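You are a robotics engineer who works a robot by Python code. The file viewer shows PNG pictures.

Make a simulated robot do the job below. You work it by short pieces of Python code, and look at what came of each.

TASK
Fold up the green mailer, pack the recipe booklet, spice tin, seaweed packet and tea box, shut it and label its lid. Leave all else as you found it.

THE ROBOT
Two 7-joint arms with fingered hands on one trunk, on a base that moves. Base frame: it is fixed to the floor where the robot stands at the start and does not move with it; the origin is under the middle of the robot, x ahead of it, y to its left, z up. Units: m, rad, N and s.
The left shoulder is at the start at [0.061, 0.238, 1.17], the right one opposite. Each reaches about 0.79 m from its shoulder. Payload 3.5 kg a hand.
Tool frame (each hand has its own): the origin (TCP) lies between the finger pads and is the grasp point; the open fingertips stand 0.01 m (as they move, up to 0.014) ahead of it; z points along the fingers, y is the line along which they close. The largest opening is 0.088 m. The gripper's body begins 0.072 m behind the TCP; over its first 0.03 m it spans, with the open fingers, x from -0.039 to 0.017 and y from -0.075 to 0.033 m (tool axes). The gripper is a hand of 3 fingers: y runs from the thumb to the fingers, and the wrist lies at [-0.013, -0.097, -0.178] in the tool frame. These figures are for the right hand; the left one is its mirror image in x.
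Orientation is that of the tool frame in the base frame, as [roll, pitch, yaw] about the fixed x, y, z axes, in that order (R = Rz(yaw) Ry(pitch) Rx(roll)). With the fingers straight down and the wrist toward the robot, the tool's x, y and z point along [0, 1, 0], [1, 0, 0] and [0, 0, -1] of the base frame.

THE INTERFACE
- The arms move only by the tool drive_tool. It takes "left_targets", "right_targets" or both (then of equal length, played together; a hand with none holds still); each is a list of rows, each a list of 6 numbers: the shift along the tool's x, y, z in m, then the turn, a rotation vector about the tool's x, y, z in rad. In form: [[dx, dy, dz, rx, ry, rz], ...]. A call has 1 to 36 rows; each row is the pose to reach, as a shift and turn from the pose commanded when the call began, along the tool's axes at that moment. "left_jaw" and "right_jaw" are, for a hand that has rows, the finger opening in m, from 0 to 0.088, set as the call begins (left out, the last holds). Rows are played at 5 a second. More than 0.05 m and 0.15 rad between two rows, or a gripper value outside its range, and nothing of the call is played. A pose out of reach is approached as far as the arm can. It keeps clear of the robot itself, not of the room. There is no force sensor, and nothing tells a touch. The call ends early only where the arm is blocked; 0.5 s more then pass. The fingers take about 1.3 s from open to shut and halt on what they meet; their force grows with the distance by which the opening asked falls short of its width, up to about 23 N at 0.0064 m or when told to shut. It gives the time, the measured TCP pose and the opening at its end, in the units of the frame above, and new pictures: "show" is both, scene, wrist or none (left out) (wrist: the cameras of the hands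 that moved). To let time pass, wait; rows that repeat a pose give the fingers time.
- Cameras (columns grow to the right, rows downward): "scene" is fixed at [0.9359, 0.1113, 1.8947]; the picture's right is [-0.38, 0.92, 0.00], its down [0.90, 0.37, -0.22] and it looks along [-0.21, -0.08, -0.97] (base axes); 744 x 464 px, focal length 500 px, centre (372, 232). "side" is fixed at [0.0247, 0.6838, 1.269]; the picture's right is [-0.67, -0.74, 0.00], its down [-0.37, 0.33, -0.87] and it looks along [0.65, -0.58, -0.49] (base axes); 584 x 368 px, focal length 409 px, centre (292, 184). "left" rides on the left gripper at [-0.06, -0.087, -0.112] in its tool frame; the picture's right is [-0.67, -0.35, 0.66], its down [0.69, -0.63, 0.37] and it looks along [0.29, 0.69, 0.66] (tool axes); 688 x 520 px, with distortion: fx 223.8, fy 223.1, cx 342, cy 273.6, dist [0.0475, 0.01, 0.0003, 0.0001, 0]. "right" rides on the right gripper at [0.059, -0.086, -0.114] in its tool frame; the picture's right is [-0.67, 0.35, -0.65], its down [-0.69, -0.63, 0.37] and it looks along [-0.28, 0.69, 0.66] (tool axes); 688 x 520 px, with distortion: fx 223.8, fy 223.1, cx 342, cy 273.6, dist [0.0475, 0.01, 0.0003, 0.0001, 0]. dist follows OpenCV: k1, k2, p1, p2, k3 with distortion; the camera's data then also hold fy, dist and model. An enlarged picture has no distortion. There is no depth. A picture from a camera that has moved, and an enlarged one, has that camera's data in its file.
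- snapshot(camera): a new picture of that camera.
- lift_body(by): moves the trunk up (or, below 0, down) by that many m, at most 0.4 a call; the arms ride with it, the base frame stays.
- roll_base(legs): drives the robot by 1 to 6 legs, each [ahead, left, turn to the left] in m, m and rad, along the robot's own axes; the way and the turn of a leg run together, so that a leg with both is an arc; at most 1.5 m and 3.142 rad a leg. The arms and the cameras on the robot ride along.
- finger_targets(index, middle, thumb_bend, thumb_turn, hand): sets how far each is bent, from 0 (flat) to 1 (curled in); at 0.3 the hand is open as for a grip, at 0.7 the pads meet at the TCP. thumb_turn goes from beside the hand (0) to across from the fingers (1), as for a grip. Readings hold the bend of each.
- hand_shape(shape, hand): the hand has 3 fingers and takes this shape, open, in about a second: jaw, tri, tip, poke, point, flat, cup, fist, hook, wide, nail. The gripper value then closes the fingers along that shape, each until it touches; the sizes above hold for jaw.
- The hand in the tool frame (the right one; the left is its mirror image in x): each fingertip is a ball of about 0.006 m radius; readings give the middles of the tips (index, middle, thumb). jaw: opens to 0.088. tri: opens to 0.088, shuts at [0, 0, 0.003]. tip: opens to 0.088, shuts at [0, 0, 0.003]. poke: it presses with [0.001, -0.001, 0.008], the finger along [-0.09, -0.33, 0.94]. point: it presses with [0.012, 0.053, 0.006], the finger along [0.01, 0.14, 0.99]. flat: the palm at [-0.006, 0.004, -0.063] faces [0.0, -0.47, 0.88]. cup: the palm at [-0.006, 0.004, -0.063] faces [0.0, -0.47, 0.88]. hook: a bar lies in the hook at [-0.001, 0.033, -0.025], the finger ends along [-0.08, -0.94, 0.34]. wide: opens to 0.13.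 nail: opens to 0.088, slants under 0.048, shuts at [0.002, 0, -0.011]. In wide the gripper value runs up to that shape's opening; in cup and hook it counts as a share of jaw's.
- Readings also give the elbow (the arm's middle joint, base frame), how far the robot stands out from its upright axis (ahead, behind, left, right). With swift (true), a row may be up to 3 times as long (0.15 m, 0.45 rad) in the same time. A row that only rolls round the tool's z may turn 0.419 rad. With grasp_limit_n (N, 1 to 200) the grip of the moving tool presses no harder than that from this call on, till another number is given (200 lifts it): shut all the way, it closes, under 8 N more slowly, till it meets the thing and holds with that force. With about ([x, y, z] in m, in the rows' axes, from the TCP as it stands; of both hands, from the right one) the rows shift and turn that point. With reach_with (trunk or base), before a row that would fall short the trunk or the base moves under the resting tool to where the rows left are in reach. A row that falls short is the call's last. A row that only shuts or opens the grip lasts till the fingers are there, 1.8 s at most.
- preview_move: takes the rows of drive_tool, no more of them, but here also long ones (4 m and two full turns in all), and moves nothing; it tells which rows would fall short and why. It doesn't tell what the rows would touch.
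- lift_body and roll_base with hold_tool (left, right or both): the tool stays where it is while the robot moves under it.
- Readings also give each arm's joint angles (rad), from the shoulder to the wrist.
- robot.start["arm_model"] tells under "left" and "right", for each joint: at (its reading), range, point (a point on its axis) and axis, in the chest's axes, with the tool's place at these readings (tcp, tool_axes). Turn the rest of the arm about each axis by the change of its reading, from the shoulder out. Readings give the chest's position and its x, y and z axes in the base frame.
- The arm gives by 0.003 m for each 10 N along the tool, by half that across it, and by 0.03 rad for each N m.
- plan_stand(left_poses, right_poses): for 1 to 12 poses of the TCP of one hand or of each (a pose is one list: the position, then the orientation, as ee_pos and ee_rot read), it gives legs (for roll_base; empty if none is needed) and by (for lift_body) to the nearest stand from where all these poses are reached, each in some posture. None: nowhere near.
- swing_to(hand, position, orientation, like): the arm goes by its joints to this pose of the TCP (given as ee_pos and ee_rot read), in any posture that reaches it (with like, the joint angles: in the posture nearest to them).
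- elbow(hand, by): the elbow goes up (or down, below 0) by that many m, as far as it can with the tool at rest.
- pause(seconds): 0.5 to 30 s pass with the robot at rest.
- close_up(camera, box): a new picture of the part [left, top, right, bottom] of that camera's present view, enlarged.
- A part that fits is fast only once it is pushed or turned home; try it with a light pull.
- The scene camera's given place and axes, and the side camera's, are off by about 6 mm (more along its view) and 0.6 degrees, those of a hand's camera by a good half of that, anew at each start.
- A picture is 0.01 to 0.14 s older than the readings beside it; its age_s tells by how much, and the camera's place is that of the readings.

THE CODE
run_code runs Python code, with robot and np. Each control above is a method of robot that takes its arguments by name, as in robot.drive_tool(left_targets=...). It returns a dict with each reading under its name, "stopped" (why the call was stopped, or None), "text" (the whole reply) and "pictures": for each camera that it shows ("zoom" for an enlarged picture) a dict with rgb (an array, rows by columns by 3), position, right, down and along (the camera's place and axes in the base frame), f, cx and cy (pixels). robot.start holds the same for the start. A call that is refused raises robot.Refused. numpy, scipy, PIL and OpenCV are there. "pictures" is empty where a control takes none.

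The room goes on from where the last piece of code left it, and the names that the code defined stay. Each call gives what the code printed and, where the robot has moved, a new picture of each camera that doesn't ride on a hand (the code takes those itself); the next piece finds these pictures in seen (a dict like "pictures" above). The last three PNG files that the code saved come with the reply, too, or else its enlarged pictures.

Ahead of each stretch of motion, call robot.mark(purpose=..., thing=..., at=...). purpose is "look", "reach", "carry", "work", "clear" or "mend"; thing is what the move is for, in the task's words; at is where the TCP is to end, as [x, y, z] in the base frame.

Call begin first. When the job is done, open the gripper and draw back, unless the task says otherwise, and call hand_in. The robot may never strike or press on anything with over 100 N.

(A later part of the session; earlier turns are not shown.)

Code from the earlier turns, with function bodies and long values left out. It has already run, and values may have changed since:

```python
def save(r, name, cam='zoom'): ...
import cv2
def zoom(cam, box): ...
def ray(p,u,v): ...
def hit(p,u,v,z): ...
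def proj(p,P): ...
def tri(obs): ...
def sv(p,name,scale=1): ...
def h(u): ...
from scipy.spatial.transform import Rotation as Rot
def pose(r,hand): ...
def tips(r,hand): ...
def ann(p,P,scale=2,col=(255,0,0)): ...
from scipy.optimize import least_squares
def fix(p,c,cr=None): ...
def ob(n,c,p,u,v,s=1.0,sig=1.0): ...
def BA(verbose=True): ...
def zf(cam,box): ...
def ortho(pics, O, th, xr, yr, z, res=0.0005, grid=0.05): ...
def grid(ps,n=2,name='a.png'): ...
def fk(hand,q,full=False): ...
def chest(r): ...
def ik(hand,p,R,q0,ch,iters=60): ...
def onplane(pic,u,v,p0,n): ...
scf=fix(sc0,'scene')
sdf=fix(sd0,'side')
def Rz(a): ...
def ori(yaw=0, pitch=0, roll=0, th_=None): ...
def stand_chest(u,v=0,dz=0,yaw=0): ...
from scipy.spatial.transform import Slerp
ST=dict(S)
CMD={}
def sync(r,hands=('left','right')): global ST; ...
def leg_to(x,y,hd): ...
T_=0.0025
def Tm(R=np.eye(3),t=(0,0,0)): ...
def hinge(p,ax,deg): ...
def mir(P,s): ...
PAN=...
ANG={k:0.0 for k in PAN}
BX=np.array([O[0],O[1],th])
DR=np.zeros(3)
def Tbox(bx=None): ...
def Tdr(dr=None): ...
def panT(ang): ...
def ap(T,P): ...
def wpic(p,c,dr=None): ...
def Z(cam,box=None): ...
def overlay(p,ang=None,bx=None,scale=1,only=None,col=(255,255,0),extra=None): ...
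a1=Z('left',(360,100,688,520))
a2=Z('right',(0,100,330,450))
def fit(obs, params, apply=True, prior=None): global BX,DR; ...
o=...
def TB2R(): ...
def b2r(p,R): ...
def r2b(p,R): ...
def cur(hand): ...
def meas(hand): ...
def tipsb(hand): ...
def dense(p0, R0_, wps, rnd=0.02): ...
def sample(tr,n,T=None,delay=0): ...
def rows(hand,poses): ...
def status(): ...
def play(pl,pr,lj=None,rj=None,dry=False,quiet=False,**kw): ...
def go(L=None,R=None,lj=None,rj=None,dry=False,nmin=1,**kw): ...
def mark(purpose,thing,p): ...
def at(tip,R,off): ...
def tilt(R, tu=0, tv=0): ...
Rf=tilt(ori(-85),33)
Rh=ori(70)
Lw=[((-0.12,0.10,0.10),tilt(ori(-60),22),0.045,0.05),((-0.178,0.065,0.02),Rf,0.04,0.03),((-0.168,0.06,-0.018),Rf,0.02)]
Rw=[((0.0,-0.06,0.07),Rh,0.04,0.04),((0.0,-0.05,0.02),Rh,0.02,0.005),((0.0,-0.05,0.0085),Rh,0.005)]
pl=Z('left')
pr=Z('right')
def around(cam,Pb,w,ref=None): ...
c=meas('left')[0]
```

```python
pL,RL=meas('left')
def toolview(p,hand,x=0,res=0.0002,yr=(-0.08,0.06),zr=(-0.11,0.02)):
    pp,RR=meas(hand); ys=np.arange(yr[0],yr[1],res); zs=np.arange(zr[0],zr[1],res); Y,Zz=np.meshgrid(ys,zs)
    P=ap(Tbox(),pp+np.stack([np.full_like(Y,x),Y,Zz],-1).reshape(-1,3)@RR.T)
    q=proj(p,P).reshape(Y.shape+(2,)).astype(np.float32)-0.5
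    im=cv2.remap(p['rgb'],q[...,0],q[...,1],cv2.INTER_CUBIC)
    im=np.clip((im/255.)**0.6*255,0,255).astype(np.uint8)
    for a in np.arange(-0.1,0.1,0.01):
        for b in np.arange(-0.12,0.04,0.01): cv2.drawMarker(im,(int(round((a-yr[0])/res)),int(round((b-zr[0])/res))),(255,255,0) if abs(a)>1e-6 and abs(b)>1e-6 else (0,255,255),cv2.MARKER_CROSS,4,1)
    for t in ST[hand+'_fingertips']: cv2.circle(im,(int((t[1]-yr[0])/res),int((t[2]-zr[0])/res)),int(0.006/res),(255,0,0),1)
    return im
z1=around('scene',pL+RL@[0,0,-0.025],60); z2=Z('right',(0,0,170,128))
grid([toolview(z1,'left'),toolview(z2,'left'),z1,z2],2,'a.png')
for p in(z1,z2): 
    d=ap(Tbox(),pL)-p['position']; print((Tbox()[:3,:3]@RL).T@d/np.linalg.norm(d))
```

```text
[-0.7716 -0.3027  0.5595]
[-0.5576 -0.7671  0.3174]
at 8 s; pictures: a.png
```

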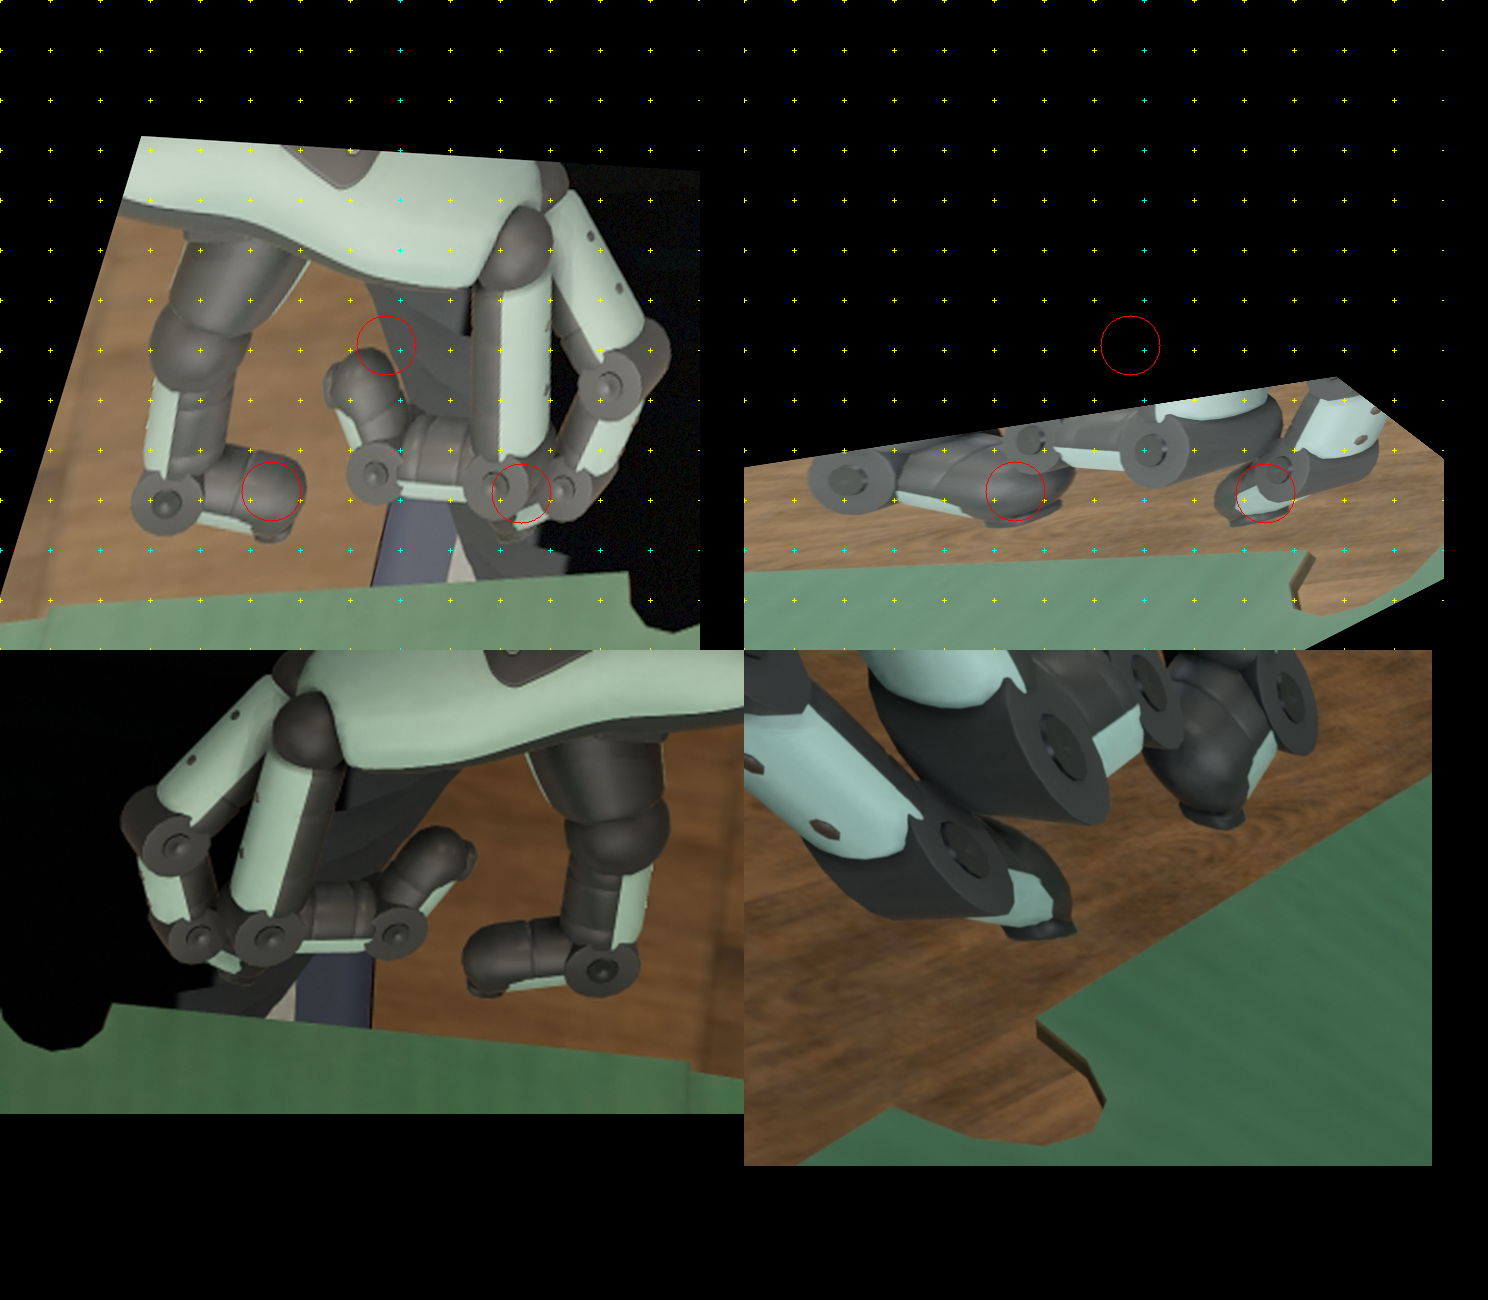

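```python
kn=np.array([0.009,0.025,-0.021])
def fw(al,r=0.064,tu=33):
    R=tilt(ori(-85),tu); return at((-0.079-r*np.cos(np.radians(al)),0.036,r*np.sin(np.radians(al))),R,kn),R
Lw=[((-0.160,0.06,-0.04),Rf,0.02,0.01),(*fw(-12,0.067),0.015,0.008)]+[(*fw(a,0.064,33-max(0,a-50)*0.15),0.014,0.005) for a in range(5,96,15)]+[(*fw(101,0.064,25),0.008,0)]
Rw=[((0.0,-0.05,0.007),Rh,0.005)]
mark('work','green mailer',Lw[-1][0])
tl=dense(*cur('left'),Lw); n=int(np.ceil(tl[0][-1])); tr=dense(*cur('right'),Rw)
r=play(sample(tl,n),sample(tr,n,T=1))
pr=Z('right'); ps=around('side',np.array([-0.05,0.05,0.03]),200); pc=around('scene',np.array([-0.05,0.0,0.03]),250)
grid([overlay(p,{'F':110}) for p in(pr,ps,pc)],2,'a.png')
```

```text
12 rows; clock 10.8
left tcp [-0.0691  0.0619  0.0407] err mm [-1.1  1.7  1.7] rad [-0.003 -0.003 -0.001] open 0.0367 bend [0.62, 0.93, 0.42, 1.0] 
    tips [[-0.0732, 0.0377, 0.0513], [-0.0802, 0.0653, 0.0795], [-0.0764, 0.0876, 0.0501]] 
    q [0.363, 0.569, -0.654, 2.154, 1.007, -1.309, -0.278] elb [-0.306  0.382  0.132]
right tcp [-0.0006 -0.0494  0.0096] err mm [-0.6  0.6  2.6] rad [0.001 0.002 0.001] open 0.0743 bend [0.4, 0.38, 0.35, 0.99] 
    tips [[0.007, -0.0115, 0.0059], [0.0219, -0.0136, 0.0065], [-0.0129, -0.0847, 0.0058]] 
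    q [0.51, 0.243, -0.375, 1.669, 1.271, -1.658, -0.126] elb [-0.263 -0.287  0.119]
at 11 s; pictures: scene, side, a.png
```

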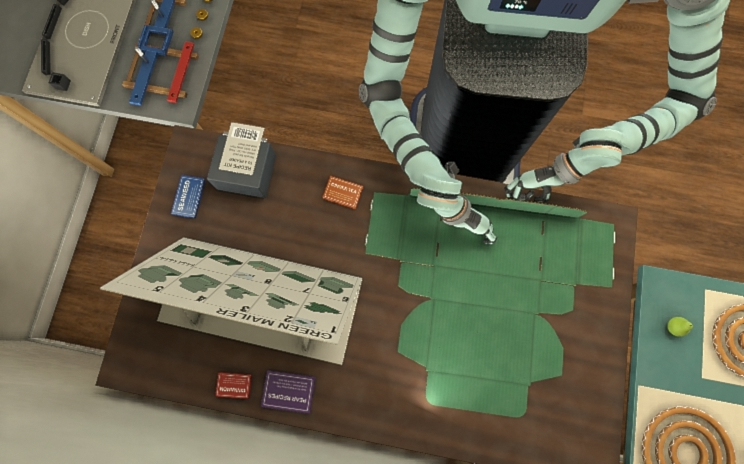

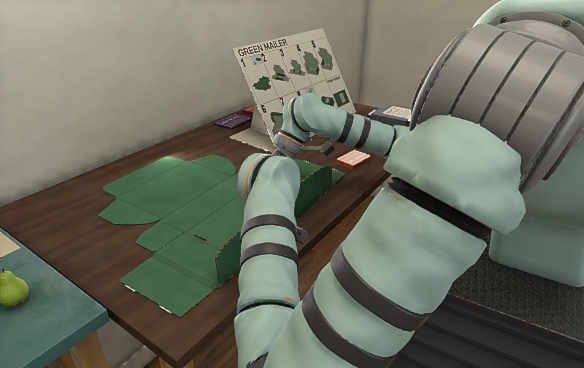

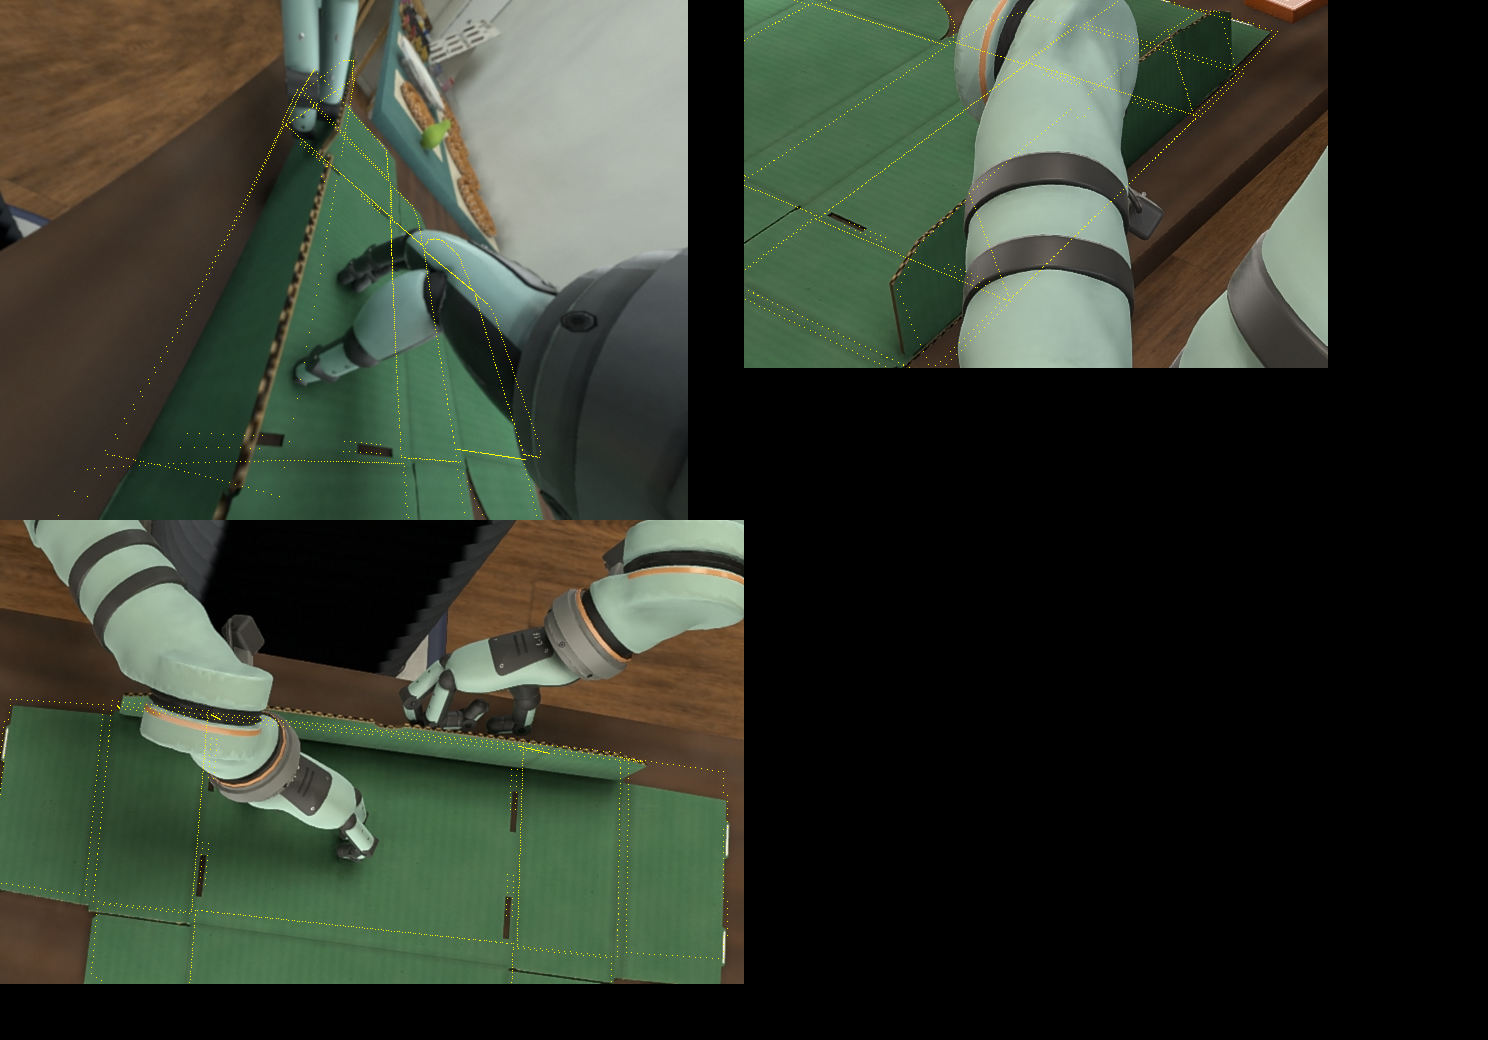

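```python
from scipy.ndimage import map_coordinates, distance_transform_edt, gaussian_filter
from scipy.optimize import minimize
from matplotlib.path import Path as MPath
```

```text
Traceback (most recent call last):
  File "code19", line 4, in <module>
    from matplotlib.path import Path as MPath
ModuleNotFoundError: No module named 'matplotlib'
at 11 s; pictures: none, as the robot has not moved
```

```python
from scipy.ndimage import map_coordinates, distance_transform_edt, gaussian_filter
def gmask(p):
    f=gaussian_filter(p['rgb'].astype(float),(0.6,0.6,0))+2; r,g,b=f[...,0],f[...,1],f[...,2]
    return (g/r>1.27)&(g/b>1.17)
def sdist(p):
    if 'sd' not in p:
        m=gmask(p); m=cv2.morphologyEx(m.astype(np.uint8),cv2.MORPH_OPEN,np.ones((2,2),np.uint8))>0
        p['sd']=gaussian_filter(np.where(m,-(distance_transform_edt(m)-0.5),distance_transform_edt(~m)-0.5),0.7)
    return p['sd']
def inpoly(P,Q):
    P=np.array(P); x,y=Q[:,0][:,None],Q[:,1][:,None]; a=P[None];b=np.roll(P,-1,0)[None]
    c=((a[...,1]>y)!=(b[...,1]>y))&(x<(b[...,0]-a[...,0])*(y-a[...,1])/(b[...,1]-a[...,1]+1e-12)+a[...,0])
    return c.sum(1)%2==1
EDG={}
for k,(par,hp,ax,P) in PAN.items():
    P=np.array(P);Q=[]
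    for i in range(len(P)):
        a,b=P[i],P[(i+1)%len(P)]; n=max(1,int(np.linalg.norm(b-a)/0.004)); nn=np.array([b[1]-a[1],a[0]-b[0]]);nn/=np.linalg.norm(nn)
        for t in (np.arange(n)+.5)/n:
            q=a+(b-a)*t; oo=q+nn*0.0005
            if inpoly(P,oo[None])[0]: oo=q-nn*0.0005
            if not any(inpoly(PAN[j][3],oo[None])[0] for j in PAN if j!=k): Q.append(q)
    if k=='base': Q=[(a*u,b*v) for a in(1,-1) for b in(1,-1) for u,v in [(x,.1148) for x in np.arange(.028,.058,.004)]+[(x,.1192) for x in np.arange(.028,.058,.004)]+[(.026,.117),(.058,.117)]*3]
    EDG[k]=np.array(Q).reshape(-1,2)
def visible(p,W,own,T,Tb):
    ok=np.ones(len(W),bool)
    for j in PAN:
        Ti=np.linalg.inv(Tb@T[j]); c=ap(Ti,p['position'])+[0,0,T_/2]; X=ap(Ti,W)+[0,0,T_/2]
        t=c[2]/(c[2]-X[:,2]+1e-12); H=c+(X-c)*t[:,None]
        ok&=~((t>0)&((1-t)*np.linalg.norm(X-c,axis=1)>0.004)&inpoly(PAN[j][3],H[:,:2])&(own!=j))
    return ok
def afit(pics,params,scales=(6,3,1.2),panels=None,apply=True,init=None,verbose=True):
    global BX,DR
    an0={**ANG,**(init or {})}
    def unpack(x):
        dr=DR.copy();bx=BX.copy();an=dict(an0);i=0
        for k in params:
            if k=='DR': dr=x[i:i+3];i+=3
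            elif k=='BX': bx=x[i:i+3];i+=3
            else: an[k]=np.degrees(x[i]);i+=1
        return dr,bx,an
    x=np.concatenate([DR if k=='DR' else BX if k=='BX' else [np.radians(an0[k])] for k in params]); xs=np.concatenate([[.001,.001,.005] if k in('DR','BX') else [.015] for k in params])
    ks=[k for k in (panels or PAN) if len(EDG[k])]; own=np.concatenate([[k]*len(EDG[k]) for k in ks])
    for fs in scales:
        dr,bx,an=unpack(x);T=panT(an);Tb=Tbox(bx);sel=[]
        for p in pics:
            L={k:np.c_[EDG[k],np.full(len(EDG[k]),0 if ap(np.linalg.inv(Tb@T[k]),p['position'])[2]>0 else -T_)] for k in ks}
            W=np.concatenate([ap(Tb@T[k],L[k]) for k in ks]); q=proj(p,W); d=(W-p['position'])@p['along']; Hh,Ww=p['rgb'].shape[:2]
            ok=visible(p,W,own,T,Tb)&(d>0.4*np.linalg.norm(W-p['position'],axis=1))&(q[:,0]>3)&(q[:,0]<Ww-3)&(q[:,1]>3)&(q[:,1]<Hh-3)
            sel.append((L,ok,d[ok]/p['f']*1000))
        x0=x.copy()
        def res(x):
            dr,bx,an=unpack(x);T=panT(an);Tb=Tbox(bx);r=[]
            for p,(L,ok,s) in zip(pics,sel):
                pp=wpic(p['raw'],p['cam'],dr) if 'DR' in params else p
                q=proj(pp,np.concatenate([ap(Tb@T[k],L[k]) for k in ks])[ok])
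                r.append(map_coordinates(sdist(p),[q[:,1]-.5,q[:,0]-.5],order=1,mode='nearest')*s)
            return np.concatenate(r+[(x-x0)/xs*0.05])
        s=least_squares(res,x,loss='arctan' if fs<2 else 'cauchy',f_scale=fs,x_scale=xs,diff_step=None,max_nfev=40); x=s.x
    dr,bx,an=unpack(x)
    if verbose: print('inliers',int((np.abs(s.fun)<1.2).sum()),'/',len(s.fun),'DR',dr,'BX',bx,{k:round(float(an[k]),1) for k in params if k in an})
    if apply:
        BX=bx.copy();DR=dr.copy();ANG.update(an)
        for p in pics: p.update(wpic(p['raw'],p['cam']))
    return s.cost
def boxpics(w=330,c=(0.09,0,0.03)): return around('scene',np.array(c),w)
BX=BX+np.array([0.01,0.003,-0.03])
pc2=boxpics(420)
afit([pc2,pc,pr,ps],['BX','F'],init={'F':95})
grid([overlay(p) for p in(pr,ps,pc,pc2)],2,'a.png'); status()
```

```text
inliers 1000 / 2040 DR [-0.0042  0.0041  0.0116] BX [0.608  0.267  0.2571] {'F': 94.5}
left tcp [-0.0852  0.0585  0.0407] err mm [-1.1  1.7  1.7] rad [-0.003 -0.003 -0.001] open 0.0367 bend [0.62, 0.93, 0.42, 1.0] 
    tips [[-0.0885, 0.0342, 0.0513], [-0.0964, 0.0615, 0.0795], [-0.0934, 0.0839, 0.0501]] 
    q [0.363, 0.569, -0.654, 2.154, 1.007, -1.309, -0.278] elb [-0.333  0.371  0.132]
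right tcp [-0.0132 -0.0506  0.0096] err mm [-0.6  0.5  2.6] rad [0.001 0.002 0.001] open 0.0743 bend [0.4, 0.38, 0.35, 0.99] 
    tips [[-0.0068, -0.0124, 0.0059], [0.0082, -0.014, 0.0065], [-0.0243, -0.0862, 0.0058]] 
    q [0.51, 0.243, -0.375, 1.669, 1.271, -1.658, -0.126] elb [-0.268 -0.296  0.119]
at 11 s; pictures: a.png
```

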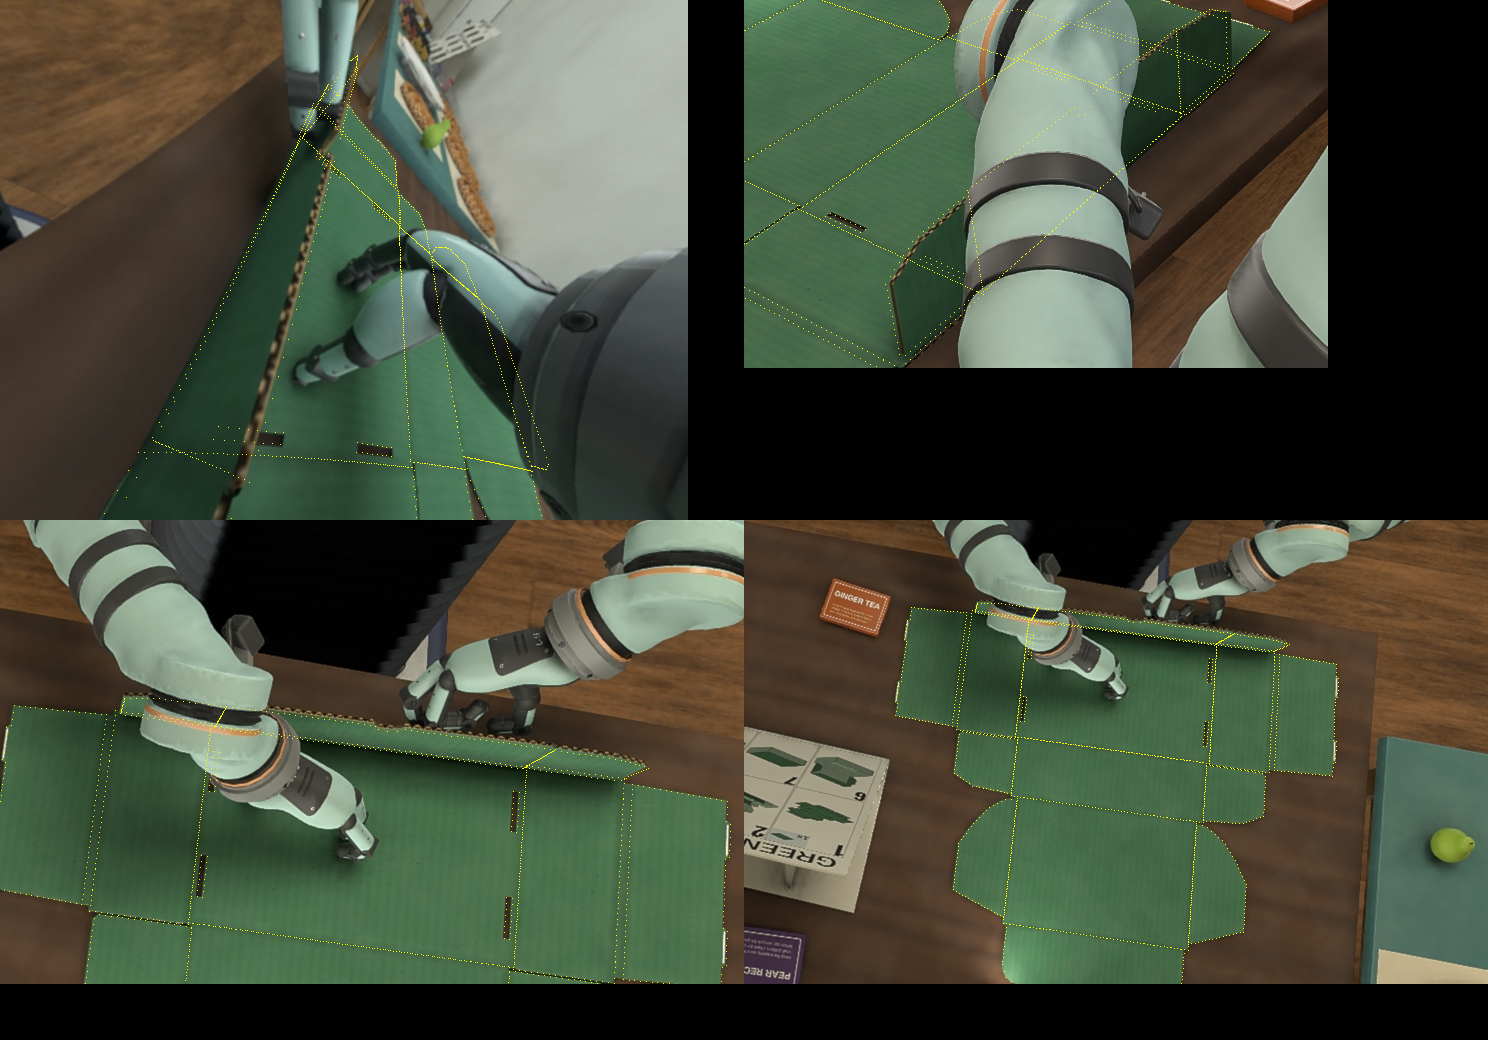

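```python
mark('work','green mailer',fw(98,0.064,25)[0])
Lw=[(*fw(98.5,0.064,25),0.008,0)]
go(Lw,None,quiet=True)
pr=Z('right'); pc=around('scene',np.array([-0.05,0.0,0.03]),250); afit([pc,pr],['BX','F'],init={'F':105})
p1=fw(62,0.068,25)
mark('clear','green mailer',p1[0])
go([(*fw(80,0.066,25),0.015),(*p1,0.015)],None)
pr=Z('right'); pc=around('scene',np.array([-0.05,0.0,0.03]),250); ps=around('side',np.array([-0.05,0.05,0.03]),200)
best=min((afit([pc,pr,ps],['F'],init={'F':a},apply=False,verbose=False),a) for a in(70,80,90,100)); afit([pc,pr,ps],['BX','F'],init={'F':best[1]})
grid([overlay(p) for p in(pr,ps,pc)],2,'a.png')
```

```text
inliers 451 / 968 DR [-0.0042  0.0041  0.0116] BX [0.6108 0.2682 0.2418] {'F': 100.2}
3 rows; clock 12.7
left tcp [-0.1123  0.0605  0.0355] err mm [-0.1  0.4 -0.7] rad [-0.001 -0.001 -0.001] open 0.0367 bend [0.62, 0.93, 0.42, 1.0] 
    tips [[-0.1164, 0.0363, 0.046], [-0.123, 0.0642, 0.0747], [-0.1196, 0.0862, 0.045]] 
    q [0.304, 0.607, -0.658, 2.21, 1.023, -1.292, -0.33] elb [-0.363  0.373  0.13 ]
right tcp [-0.0155 -0.0503  0.009 ] err mm [-0.8  1.5  2. ] rad [ 0.002 -0.001 -0.001] open 0.0739 bend [0.36, 0.37, 0.36, 0.98] 
    tips [[-0.0074, -0.0078, 0.0059], [0.0074, -0.0116, 0.0079], [-0.0279, -0.091, 0.0063]] 
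    q [0.508, 0.241, -0.375, 1.669, 1.271, -1.653, -0.131] elb [-0.271 -0.298  0.119]
inliers 674 / 1490 DR [-0.0042  0.0041  0.0116] BX [0.6112 0.2687 0.2359] {'F': 70.3}
at 13 s; pictures: scene, side, a.png
```

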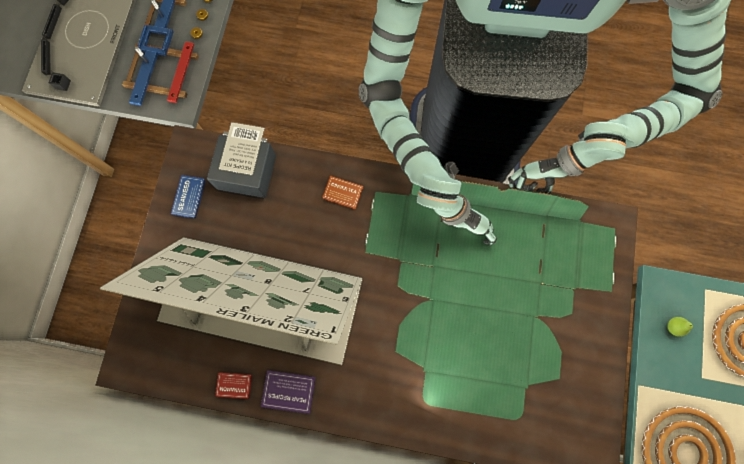

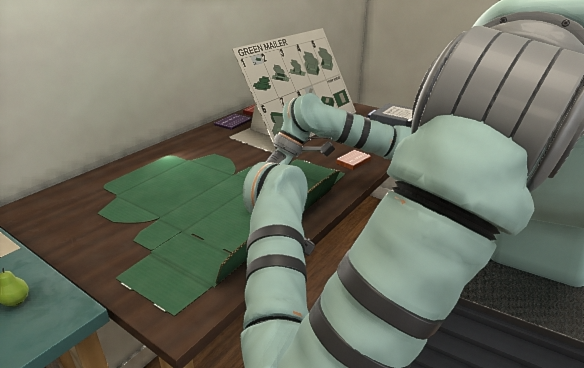

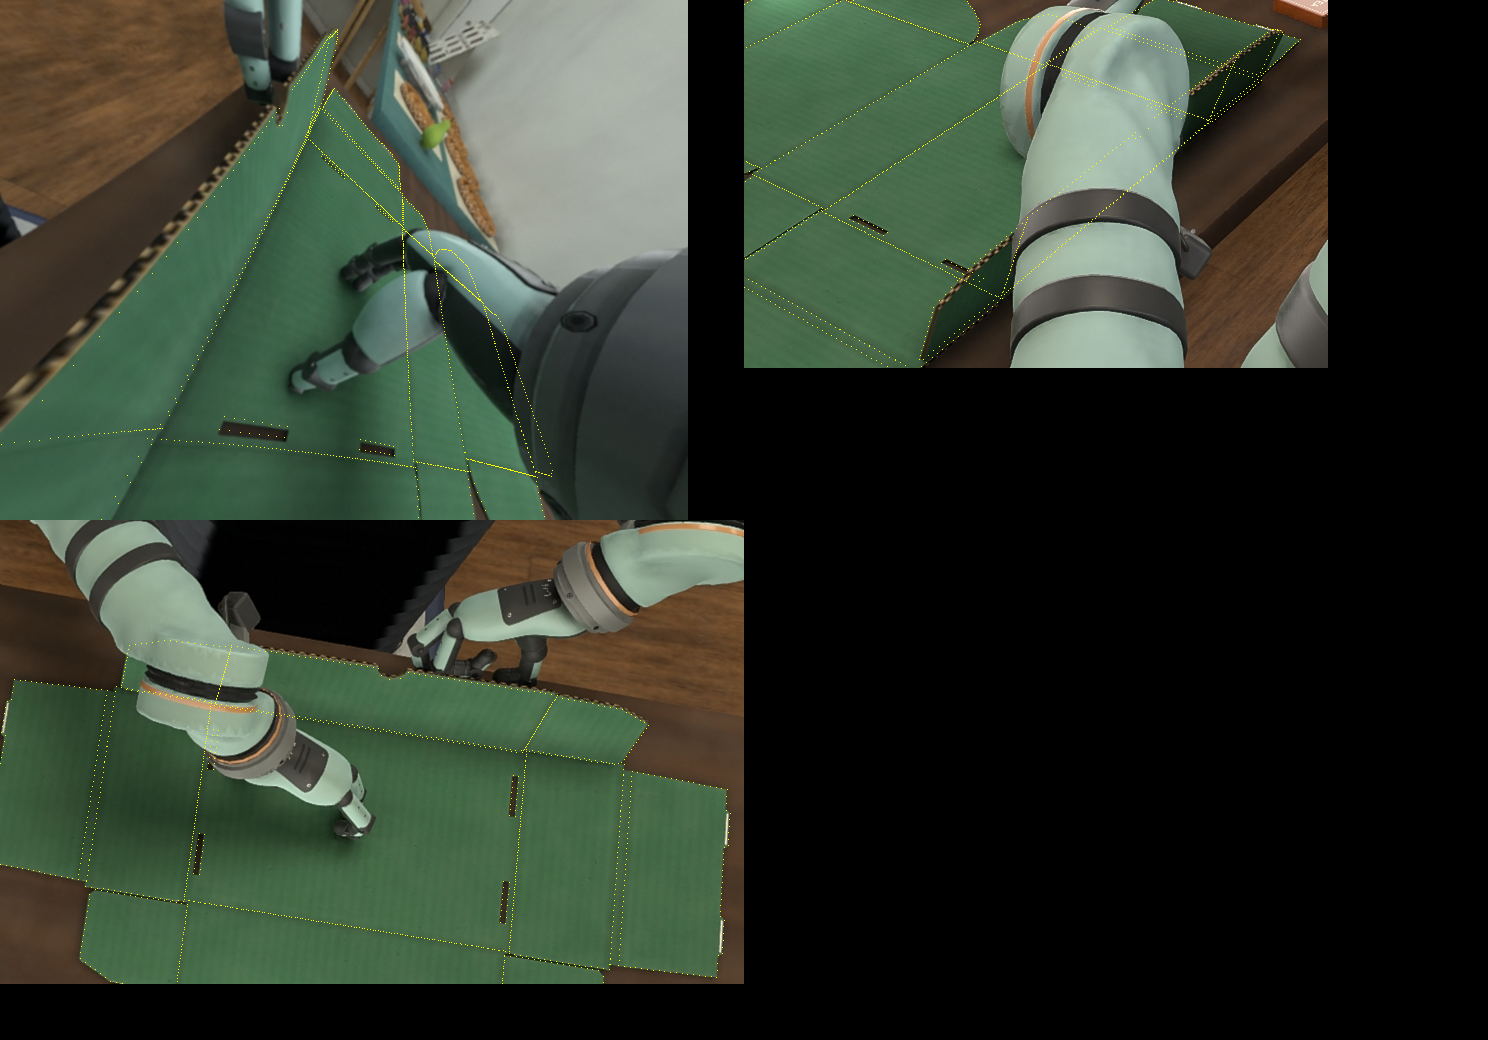

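```python
pL,RL=meas('left'); k=pL+RL@kn; print(k, np.degrees(np.arctan2(k[2]+0.00125,-0.079-k[0])), np.hypot(k[2],k[0]+0.079))
grid([around('scene',k,60),around('right',k,140),around('left',k,200),Z('left')],2,'a.png')
```

```text
[-0.1118  0.0353  0.0593] 61.541857237160656 0.06779065166372099
at 13 s; pictures: a.png
```

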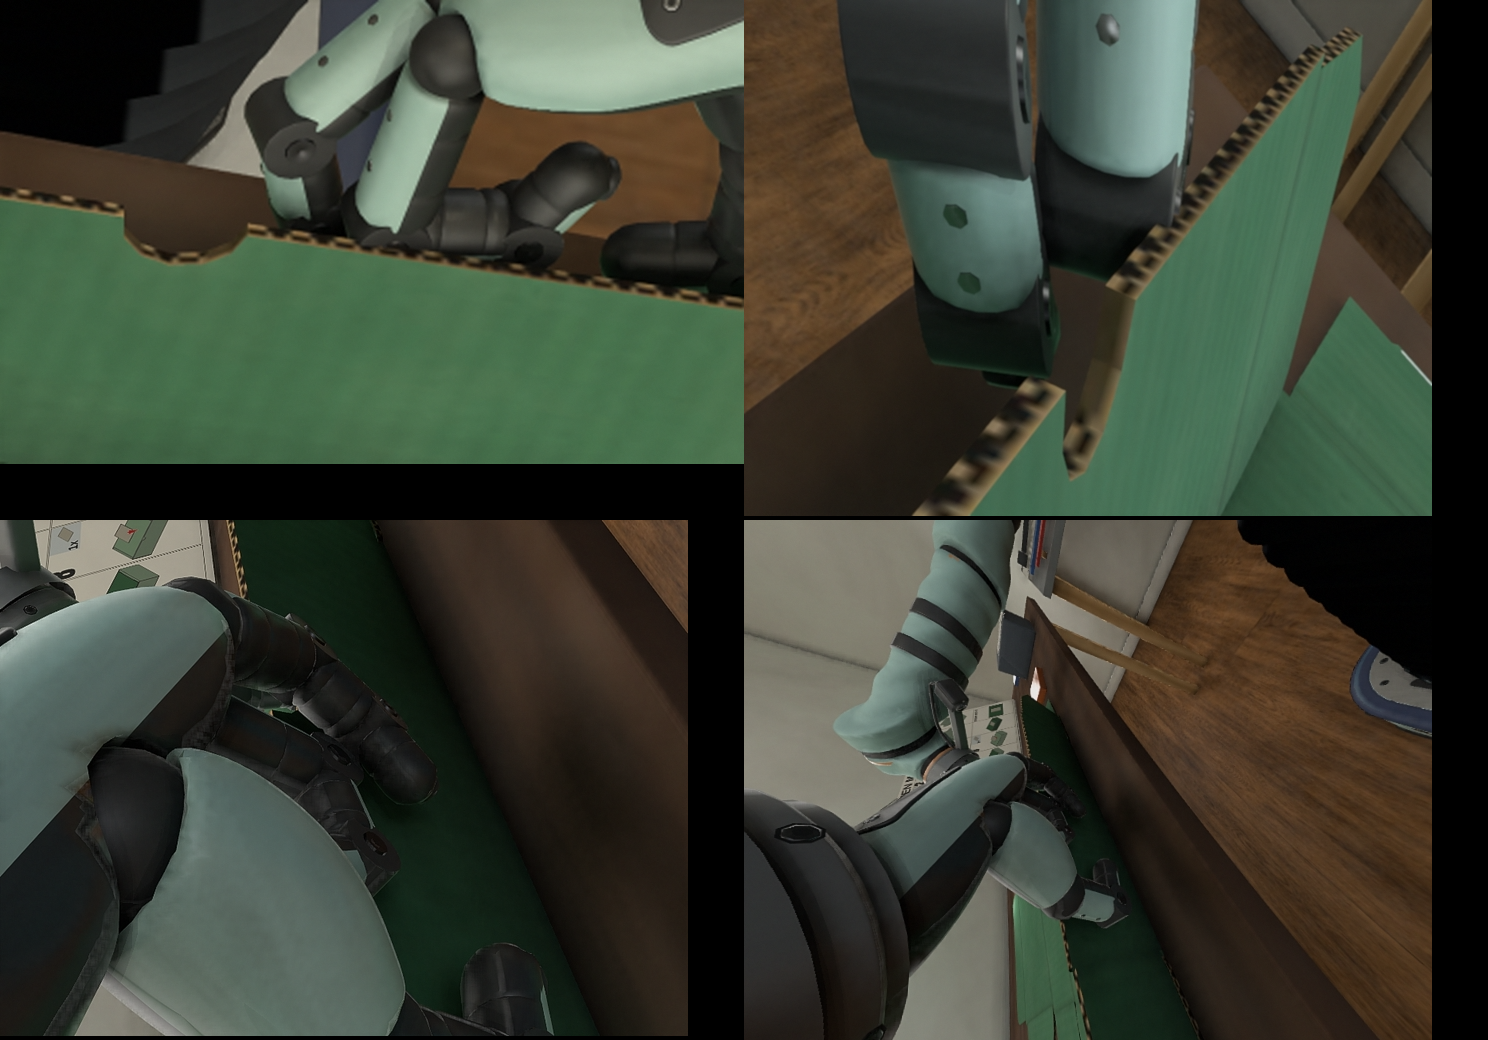

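```python
p1=fw(40,0.074,25)
mark('clear','green mailer',p1[0])
go([(*p1,0.015)],None)
pr=Z('right'); pc=around('scene',np.array([-0.05,0.0,0.03]),250); ps=around('side',np.array([-0.05,0.05,0.03]),200)
best=min((afit([pc,pr,ps],['F'],init={'F':a},apply=False,verbose=False),a) for a in(50,60,70)); afit([pc,pr,ps],['BX','F'],init={'F':best[1]})
grid([overlay(p) for p in(pr,ps,pc)],2,'a.png')
```

```text
2 rows; clock 13.6
left tcp [-0.1367  0.0602  0.0248] err mm [0.2 0.1 1. ] rad [-0.003  0.    -0.003] open 0.0367 bend [0.62, 0.93, 0.42, 1.0] 
    tips [[-0.1408, 0.036, 0.0354], [-0.1474, 0.0639, 0.064], [-0.1439, 0.0859, 0.0343]] 
    q [0.23, 0.62, -0.682, 2.253, 0.963, -1.26, -0.349] elb [-0.389  0.378  0.132]
right tcp [-0.0158 -0.0508  0.0089] err mm [-0.8  1.5  1.9] rad [ 0.002 -0.001 -0.001] open 0.0739 bend [0.36, 0.37, 0.36, 0.98] 
    tips [[-0.0079, -0.0083, 0.0058], [0.007, -0.0121, 0.0078], [-0.0279, -0.0916, 0.0062]] 
    q [0.508, 0.241, -0.375, 1.669, 1.271, -1.653, -0.131] elb [-0.27  -0.3    0.119]
inliers 648 / 1493 DR [-0.0042  0.0041  0.0116] BX [0.6118 0.2688 0.2363] {'F': 48.9}
at 14 s; pictures: scene, side, a.png
```

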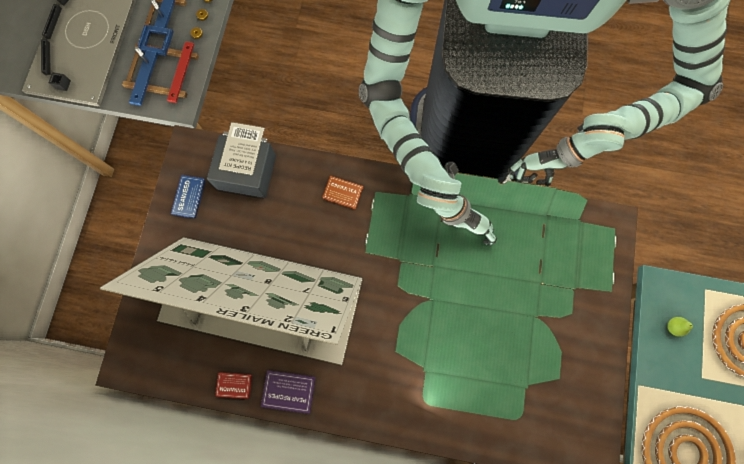

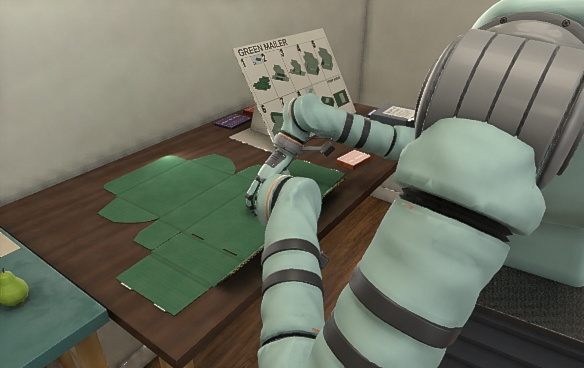

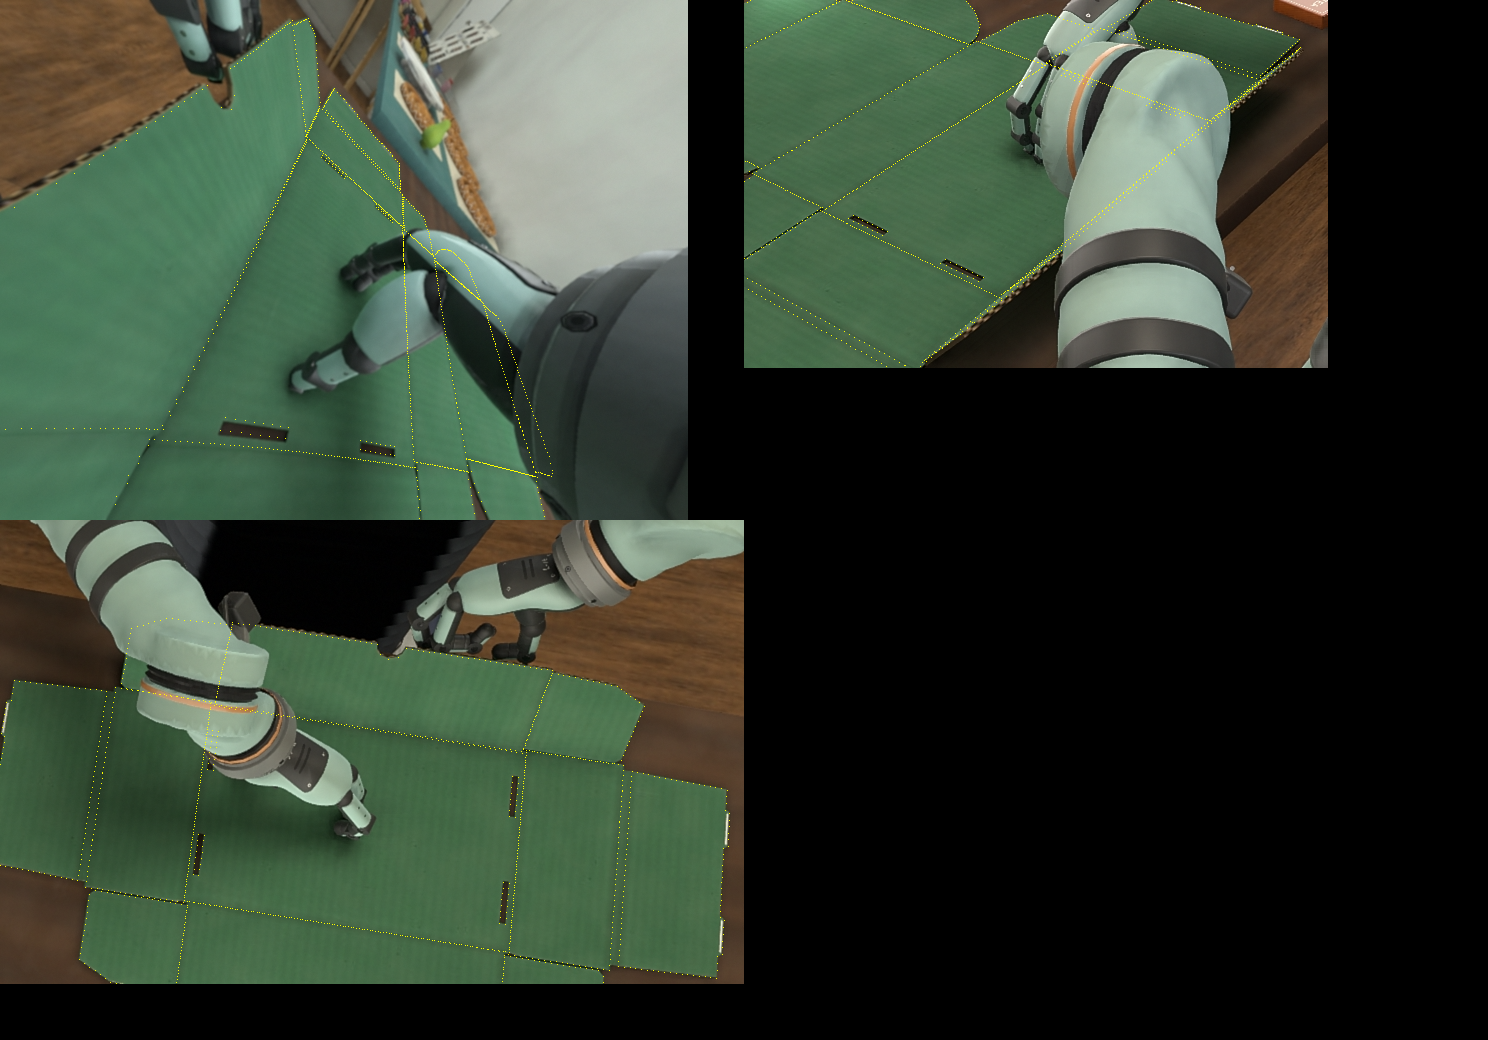

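```python
def chain(pts,n=3):
    out=[]
    for a,b in zip(pts[:-1],pts[1:]):
        for t in np.arange(n)/n: out.append(np.array(a)*(1-t)+np.array(b)*t)
    return out+[np.array(pts[-1])]
def spheres(hand,kind='nail36'):
    if kind=='nail36':
        th_=[(-.012,-.026,-.080,.014),(-.006,-.040,-.045,.010),(-.002,-.046,-.016,.0075),(-.0004,-.0258,-.0117,.0065)]
        ix=[(-.008,.026,-.066,.008),(-.005,.044,-.035,.007),(-.003,.035,-.018,.0062),(-.0014,.0242,-.0112,.006)]
        md=[(.009,.026,-.066,.008),(.009,.025,-.021,.0092),(.008,.0,-.022,.0075),(.0076,-.003,-.040,.006)]
        ex=[(-.0004,-.025,-.005,.0025),(.003,-.025,-.005,.0025),(-.004,-.025,-.005,.0025),(-.0014,.021,-.0045,.002),(.002,.021,-.0045,.002),(-.005,.021,-.0045,.002)]
    else:
        w=float(kind[3:])/1000; a=w/0.088; L=lambda p,q:tuple(np.array(p)*(1-a)+np.array(q)*a)
        th_=[(-.012,-.026,-.080,.014),L((-.006,-.022,-.043,.010),(-.008,-.037,-.044,.010)),L((-.003,-.014,-.015,.0075),(-.004,-.045,-.015,.0075)),L((0,-.007,.003,.0062),(0,-.05,.001,.0062))]
        ix=[(-.008,.026,-.066,.008),L((-.007,.023,-.026,.007),(-.007,.040,-.028,.007)),L((-.006,.013,-.008,.0062),(-.006,.047,-.008,.0062)),L((-.005,.006,.003,.006),(-.005,.049,.002,.006))]
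        md=[(.009,.026,-.066,.008),L((.009,.028,-.022,.008),(.009,.048,-.028,.008)),L((.009,.015,-.006,.007),(.009,.052,-.008,.007)),L((.009,.006,.003,.006),(.009,.05,.003,.006))]
        ex=[]
    palm=[(-.006,.015,-.072,.012),(.012,.015,-.072,.012),(-.004,-.008,-.085,.013),(.016,-.008,-.085,.013),(.006,-.028,-.098,.02),(.013,-.047,-.115,.034),(.013,-.064,-.134,.036),(.013,-.097,-.178,.048),(-.06,-.092,-.12,.02),(-.035,-.075,-.135,.01)]
    Sp=np.array(chain(th_)+chain(ix)+chain(md)+[np.array(e) for e in ex+palm])
    if hand=='right': Sp[:,0]*=-1
    return Sp
def pdist(Pw,k,T):
    # distance of points (box frame) to panel k's slab
    X=ap(np.linalg.inv(T[k]),Pw); z=np.maximum(np.abs(X[:,2]+T_/2)-T_/2,0); P=np.array(PAN[k][3]); a=P[None];b=np.roll(P,-1,0)[None]; q=X[:,None,:2]
    t=np.clip(((q-a)*(b-a)).sum(-1)/((b-a)**2).sum(-1),0,1); e=np.linalg.norm(q-a-(b-a)*t[...,None],axis=-1).min(1); e[inpoly(P,X[:,:2])]=0
    return np.hypot(e,z)
def clear(Sp,p,R,ang=None,skip=(),lim=0.004):
    T=panT({**ANG,**(ang or {})}); W=p+Sp[:,:3]@R.T; out={}
    for k in PAN:
        if k in skip: continue
        d=pdist(W,k,T)-Sp[:,3]
        if d.min()<lim: out[k]=(round(float(d.min())*1000,1),int(d.argmin()))
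    d=W[:,2]+T_-Sp[:,3]
    if d.min()<lim: out['table']=(round(float(d.min())*1000,1),int(d.argmin()))
    return out
def touch(Sp,R,ref,k,uv,ang,side=-1,gap=0.0):
    # tool pose whose point ref lies over spot uv of panel k, just touching its outer (side -1) or inner (+1) face
    T=panT({**ANG,**ang}); n=T[k][:3,2]*side; p0=ap(T[k],[uv[0],uv[1],-T_/2])-R@np.array(ref)
    s=0.06
    for _ in range(60):
        d=(pdist(p0+n*s+Sp[:,:3]@R.T,k,T)-Sp[:,3]).min()-gap
        if abs(d)<5e-5 or s<-0.02: break
        s-=d*0.9
    return p0+n*s,R
SL=spheres('left'); mid=np.array([0,0,-0.0115])
print(clear(SL,*meas('left')))
def fwp(a,r,tu=25,v=0.02): return touch(SL,tilt(ori(-85),tu),mid,'F',(-0.079-r,v),{'F':a})
Rh=ori(88)
pR=cur('right')[0]
Rw=[(pR+[0.003,0,0.008],cur('right')[1],0.02,0.004),((0.042,-0.005,0.017),Rh,0.03,0.006),((0.044,0.0,0.004),Rh,0.008)]
mark('reach','green mailer',Rw[-1][0])
go(None,Rw)
Lw=[(*fwp(a,r,tu,v),0.013,0.006) for a,r,tu,v in[(60,.054,25,.05),(75,.054,25,.045),(90,.054,25,.04),(105,.054,22,.04),(120,.054,19,.04),(135,.054,16,.04),(150,.054,13,.04)]]
for w in Lw: print(w[0])
```

```text
{'F': (-0.2, 23)}
6 rows; clock 15.3
left tcp [-0.1388  0.0605  0.0249] err mm [-1.3  0.2  1.1] rad [-0.003  0.    -0.003] open 0.0367 bend [0.62, 0.93, 0.42, 1.0] 
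    tips [[-0.1429, 0.0363, 0.0355], [-0.1495, 0.0643, 0.0641], [-0.146, 0.0862, 0.0344]] 
    q [0.23, 0.621, -0.682, 2.251, 0.963, -1.258, -0.349] elb [-0.389  0.378  0.132]
right tcp [0.0411 0.0002 0.0091] err mm [-2.9  0.2  5.1] rad [ 0.01  -0.005  0.002] open 0.0739 bend [0.36, 0.39, 0.35, 0.98] 
    tips [[0.0377, 0.0432, 0.0063], [0.0521, 0.0408, 0.0079], [0.0396, -0.0442, 0.005]] 
    q [0.855, 0.222, -0.527, 1.171, 1.497, -1.496, -0.483] elb [-0.186 -0.265  0.18 ]
[-0.121   0.05    0.0236]
[-0.1073  0.045   0.0354]
[-0.0907  0.04    0.0423]
[-0.0739  0.04    0.0438]
[-0.0579  0.04    0.0402]
[-0.0456  0.04    0.0339]
[-0.0352  0.04    0.0242]
at 15 s; pictures: scene, side
```

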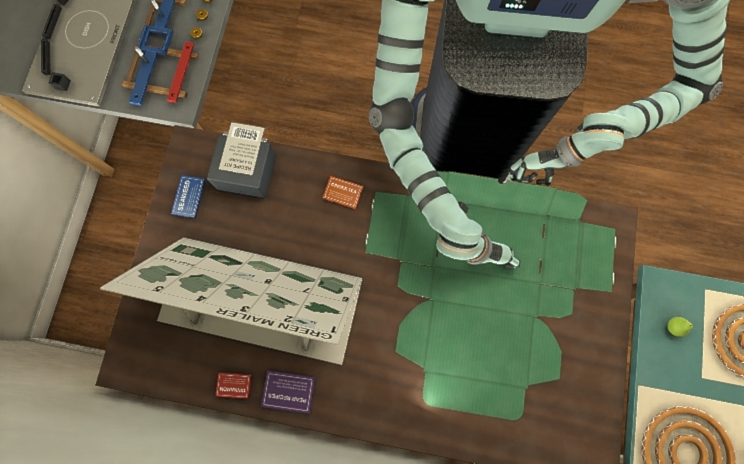

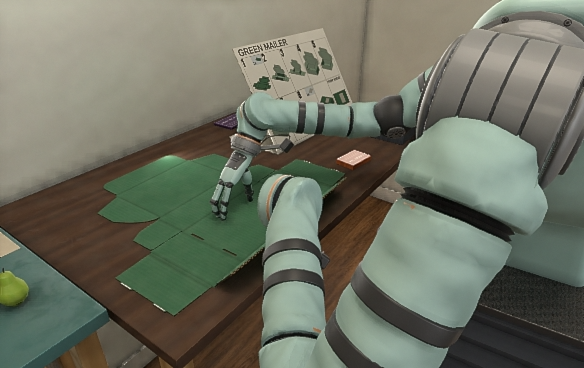

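```python
mark('work','green mailer',Lw[-1][0])
go(Lw,None)
pr=Z('right'); pc=around('scene',np.array([-0.02,0.0,0.03]),250); ps=around('side',np.array([-0.05,0.05,0.03]),200)
afit([pc,pr,ps],['BX','F'],init={'F':148})
grid([overlay(p) for p in(pr,ps,pc)],2,'a.png')
Lw=[(*fwp(a,r,tu,v),0.02,0.006) for a,r,tu,v in[(130,.056,16,.04),(110,.056,20,.04),(90,.056,25,.04),(72,.056,25,.045)]]
mark('clear','green mailer',Lw[-1][0])
go(Lw,None)
pr=Z('right'); pc=around('scene',np.array([-0.02,0.0,0.03]),250); ps=around('side',np.array([-0.05,0.05,0.03]),200)
best=min((afit([pc,pr,ps],['F'],init={'F':a},apply=False,verbose=False),a) for a in(72,82,92,102,112)); afit([pc,pr,ps],['BX','F'],init={'F':best[1]})
grid([overlay(p) for p in(pr,ps,pc)],2,'b.png'); print(clear(SL,*meas('left'),lim=0.03))
```

```text
10 rows; clock 17.8
left tcp [-0.0378  0.0393  0.0293] err mm [-2.6 -0.7  5.2] rad [-0.006 -0.008 -0.008] open 0.0362 bend [0.65, 0.93, 0.42, 1.0] 
    tips [[-0.0397, 0.0161, 0.0416], [-0.0405, 0.0432, 0.0698], [-0.0436, 0.0639, 0.0396]] 
    q [0.606, 0.511, -0.665, 1.81, 1.353, -1.361, -0.358] elb [-0.272  0.335  0.158]
right tcp [0.0427 0.0008 0.0088] err mm [-1.3  0.8  4.8] rad [ 0.012 -0.009 -0.002] open 0.0762 bend [0.36, 0.33, 0.36, 0.98] 
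    tips [[0.0394, 0.0439, 0.006], [0.0548, 0.0462, 0.0074], [0.0422, -0.0425, 0.0067]] 
    q [0.855, 0.222, -0.524, 1.166, 1.494, -1.489, -0.49] elb [-0.184 -0.265  0.179]
inliers 496 / 1332 DR [-0.0042  0.0041  0.0116] BX [0.6142 0.2703 0.2376] {'F': 138.8}
5 rows; clock 19.4
left tcp [-0.1113  0.0476  0.0376] err mm [-0.5  2.6  2.4] rad [-0.003 -0.001 -0.002] open 0.0368 bend [0.62, 0.93, 0.41, 1.0] 
    tips [[-0.1144, 0.0241, 0.0478], [-0.1216, 0.0526, 0.0765], [-0.1193, 0.0721, 0.0465]] 
    q [0.337, 0.574, -0.682, 2.187, 1.011, -1.306, -0.307] elb [-0.358  0.363  0.133]
right tcp [0.0415 0.0011 0.0086] err mm [0.2 2.1 4.6] rad [ 0.016 -0.01  -0.003] open 0.0752 bend [0.36, 0.35, 0.37, 0.98] 
    tips [[0.0384, 0.0442, 0.006], [0.0528, 0.045, 0.0061], [0.0401, -0.0422, 0.0061]] 
    q [0.853, 0.22, -0.524, 1.169, 1.496, -1.487, -0.49] elb [-0.188 -0.268  0.177]
inliers 572 / 1362 DR [-0.0042  0.0041  0.0116] BX [0.614  0.27   0.2391] {'F': 72.9}
{'F': (0.7, 23), 'eFL': (29.8, 6)}
at 19 s; pictures: scene, side, a.png, b.png
```

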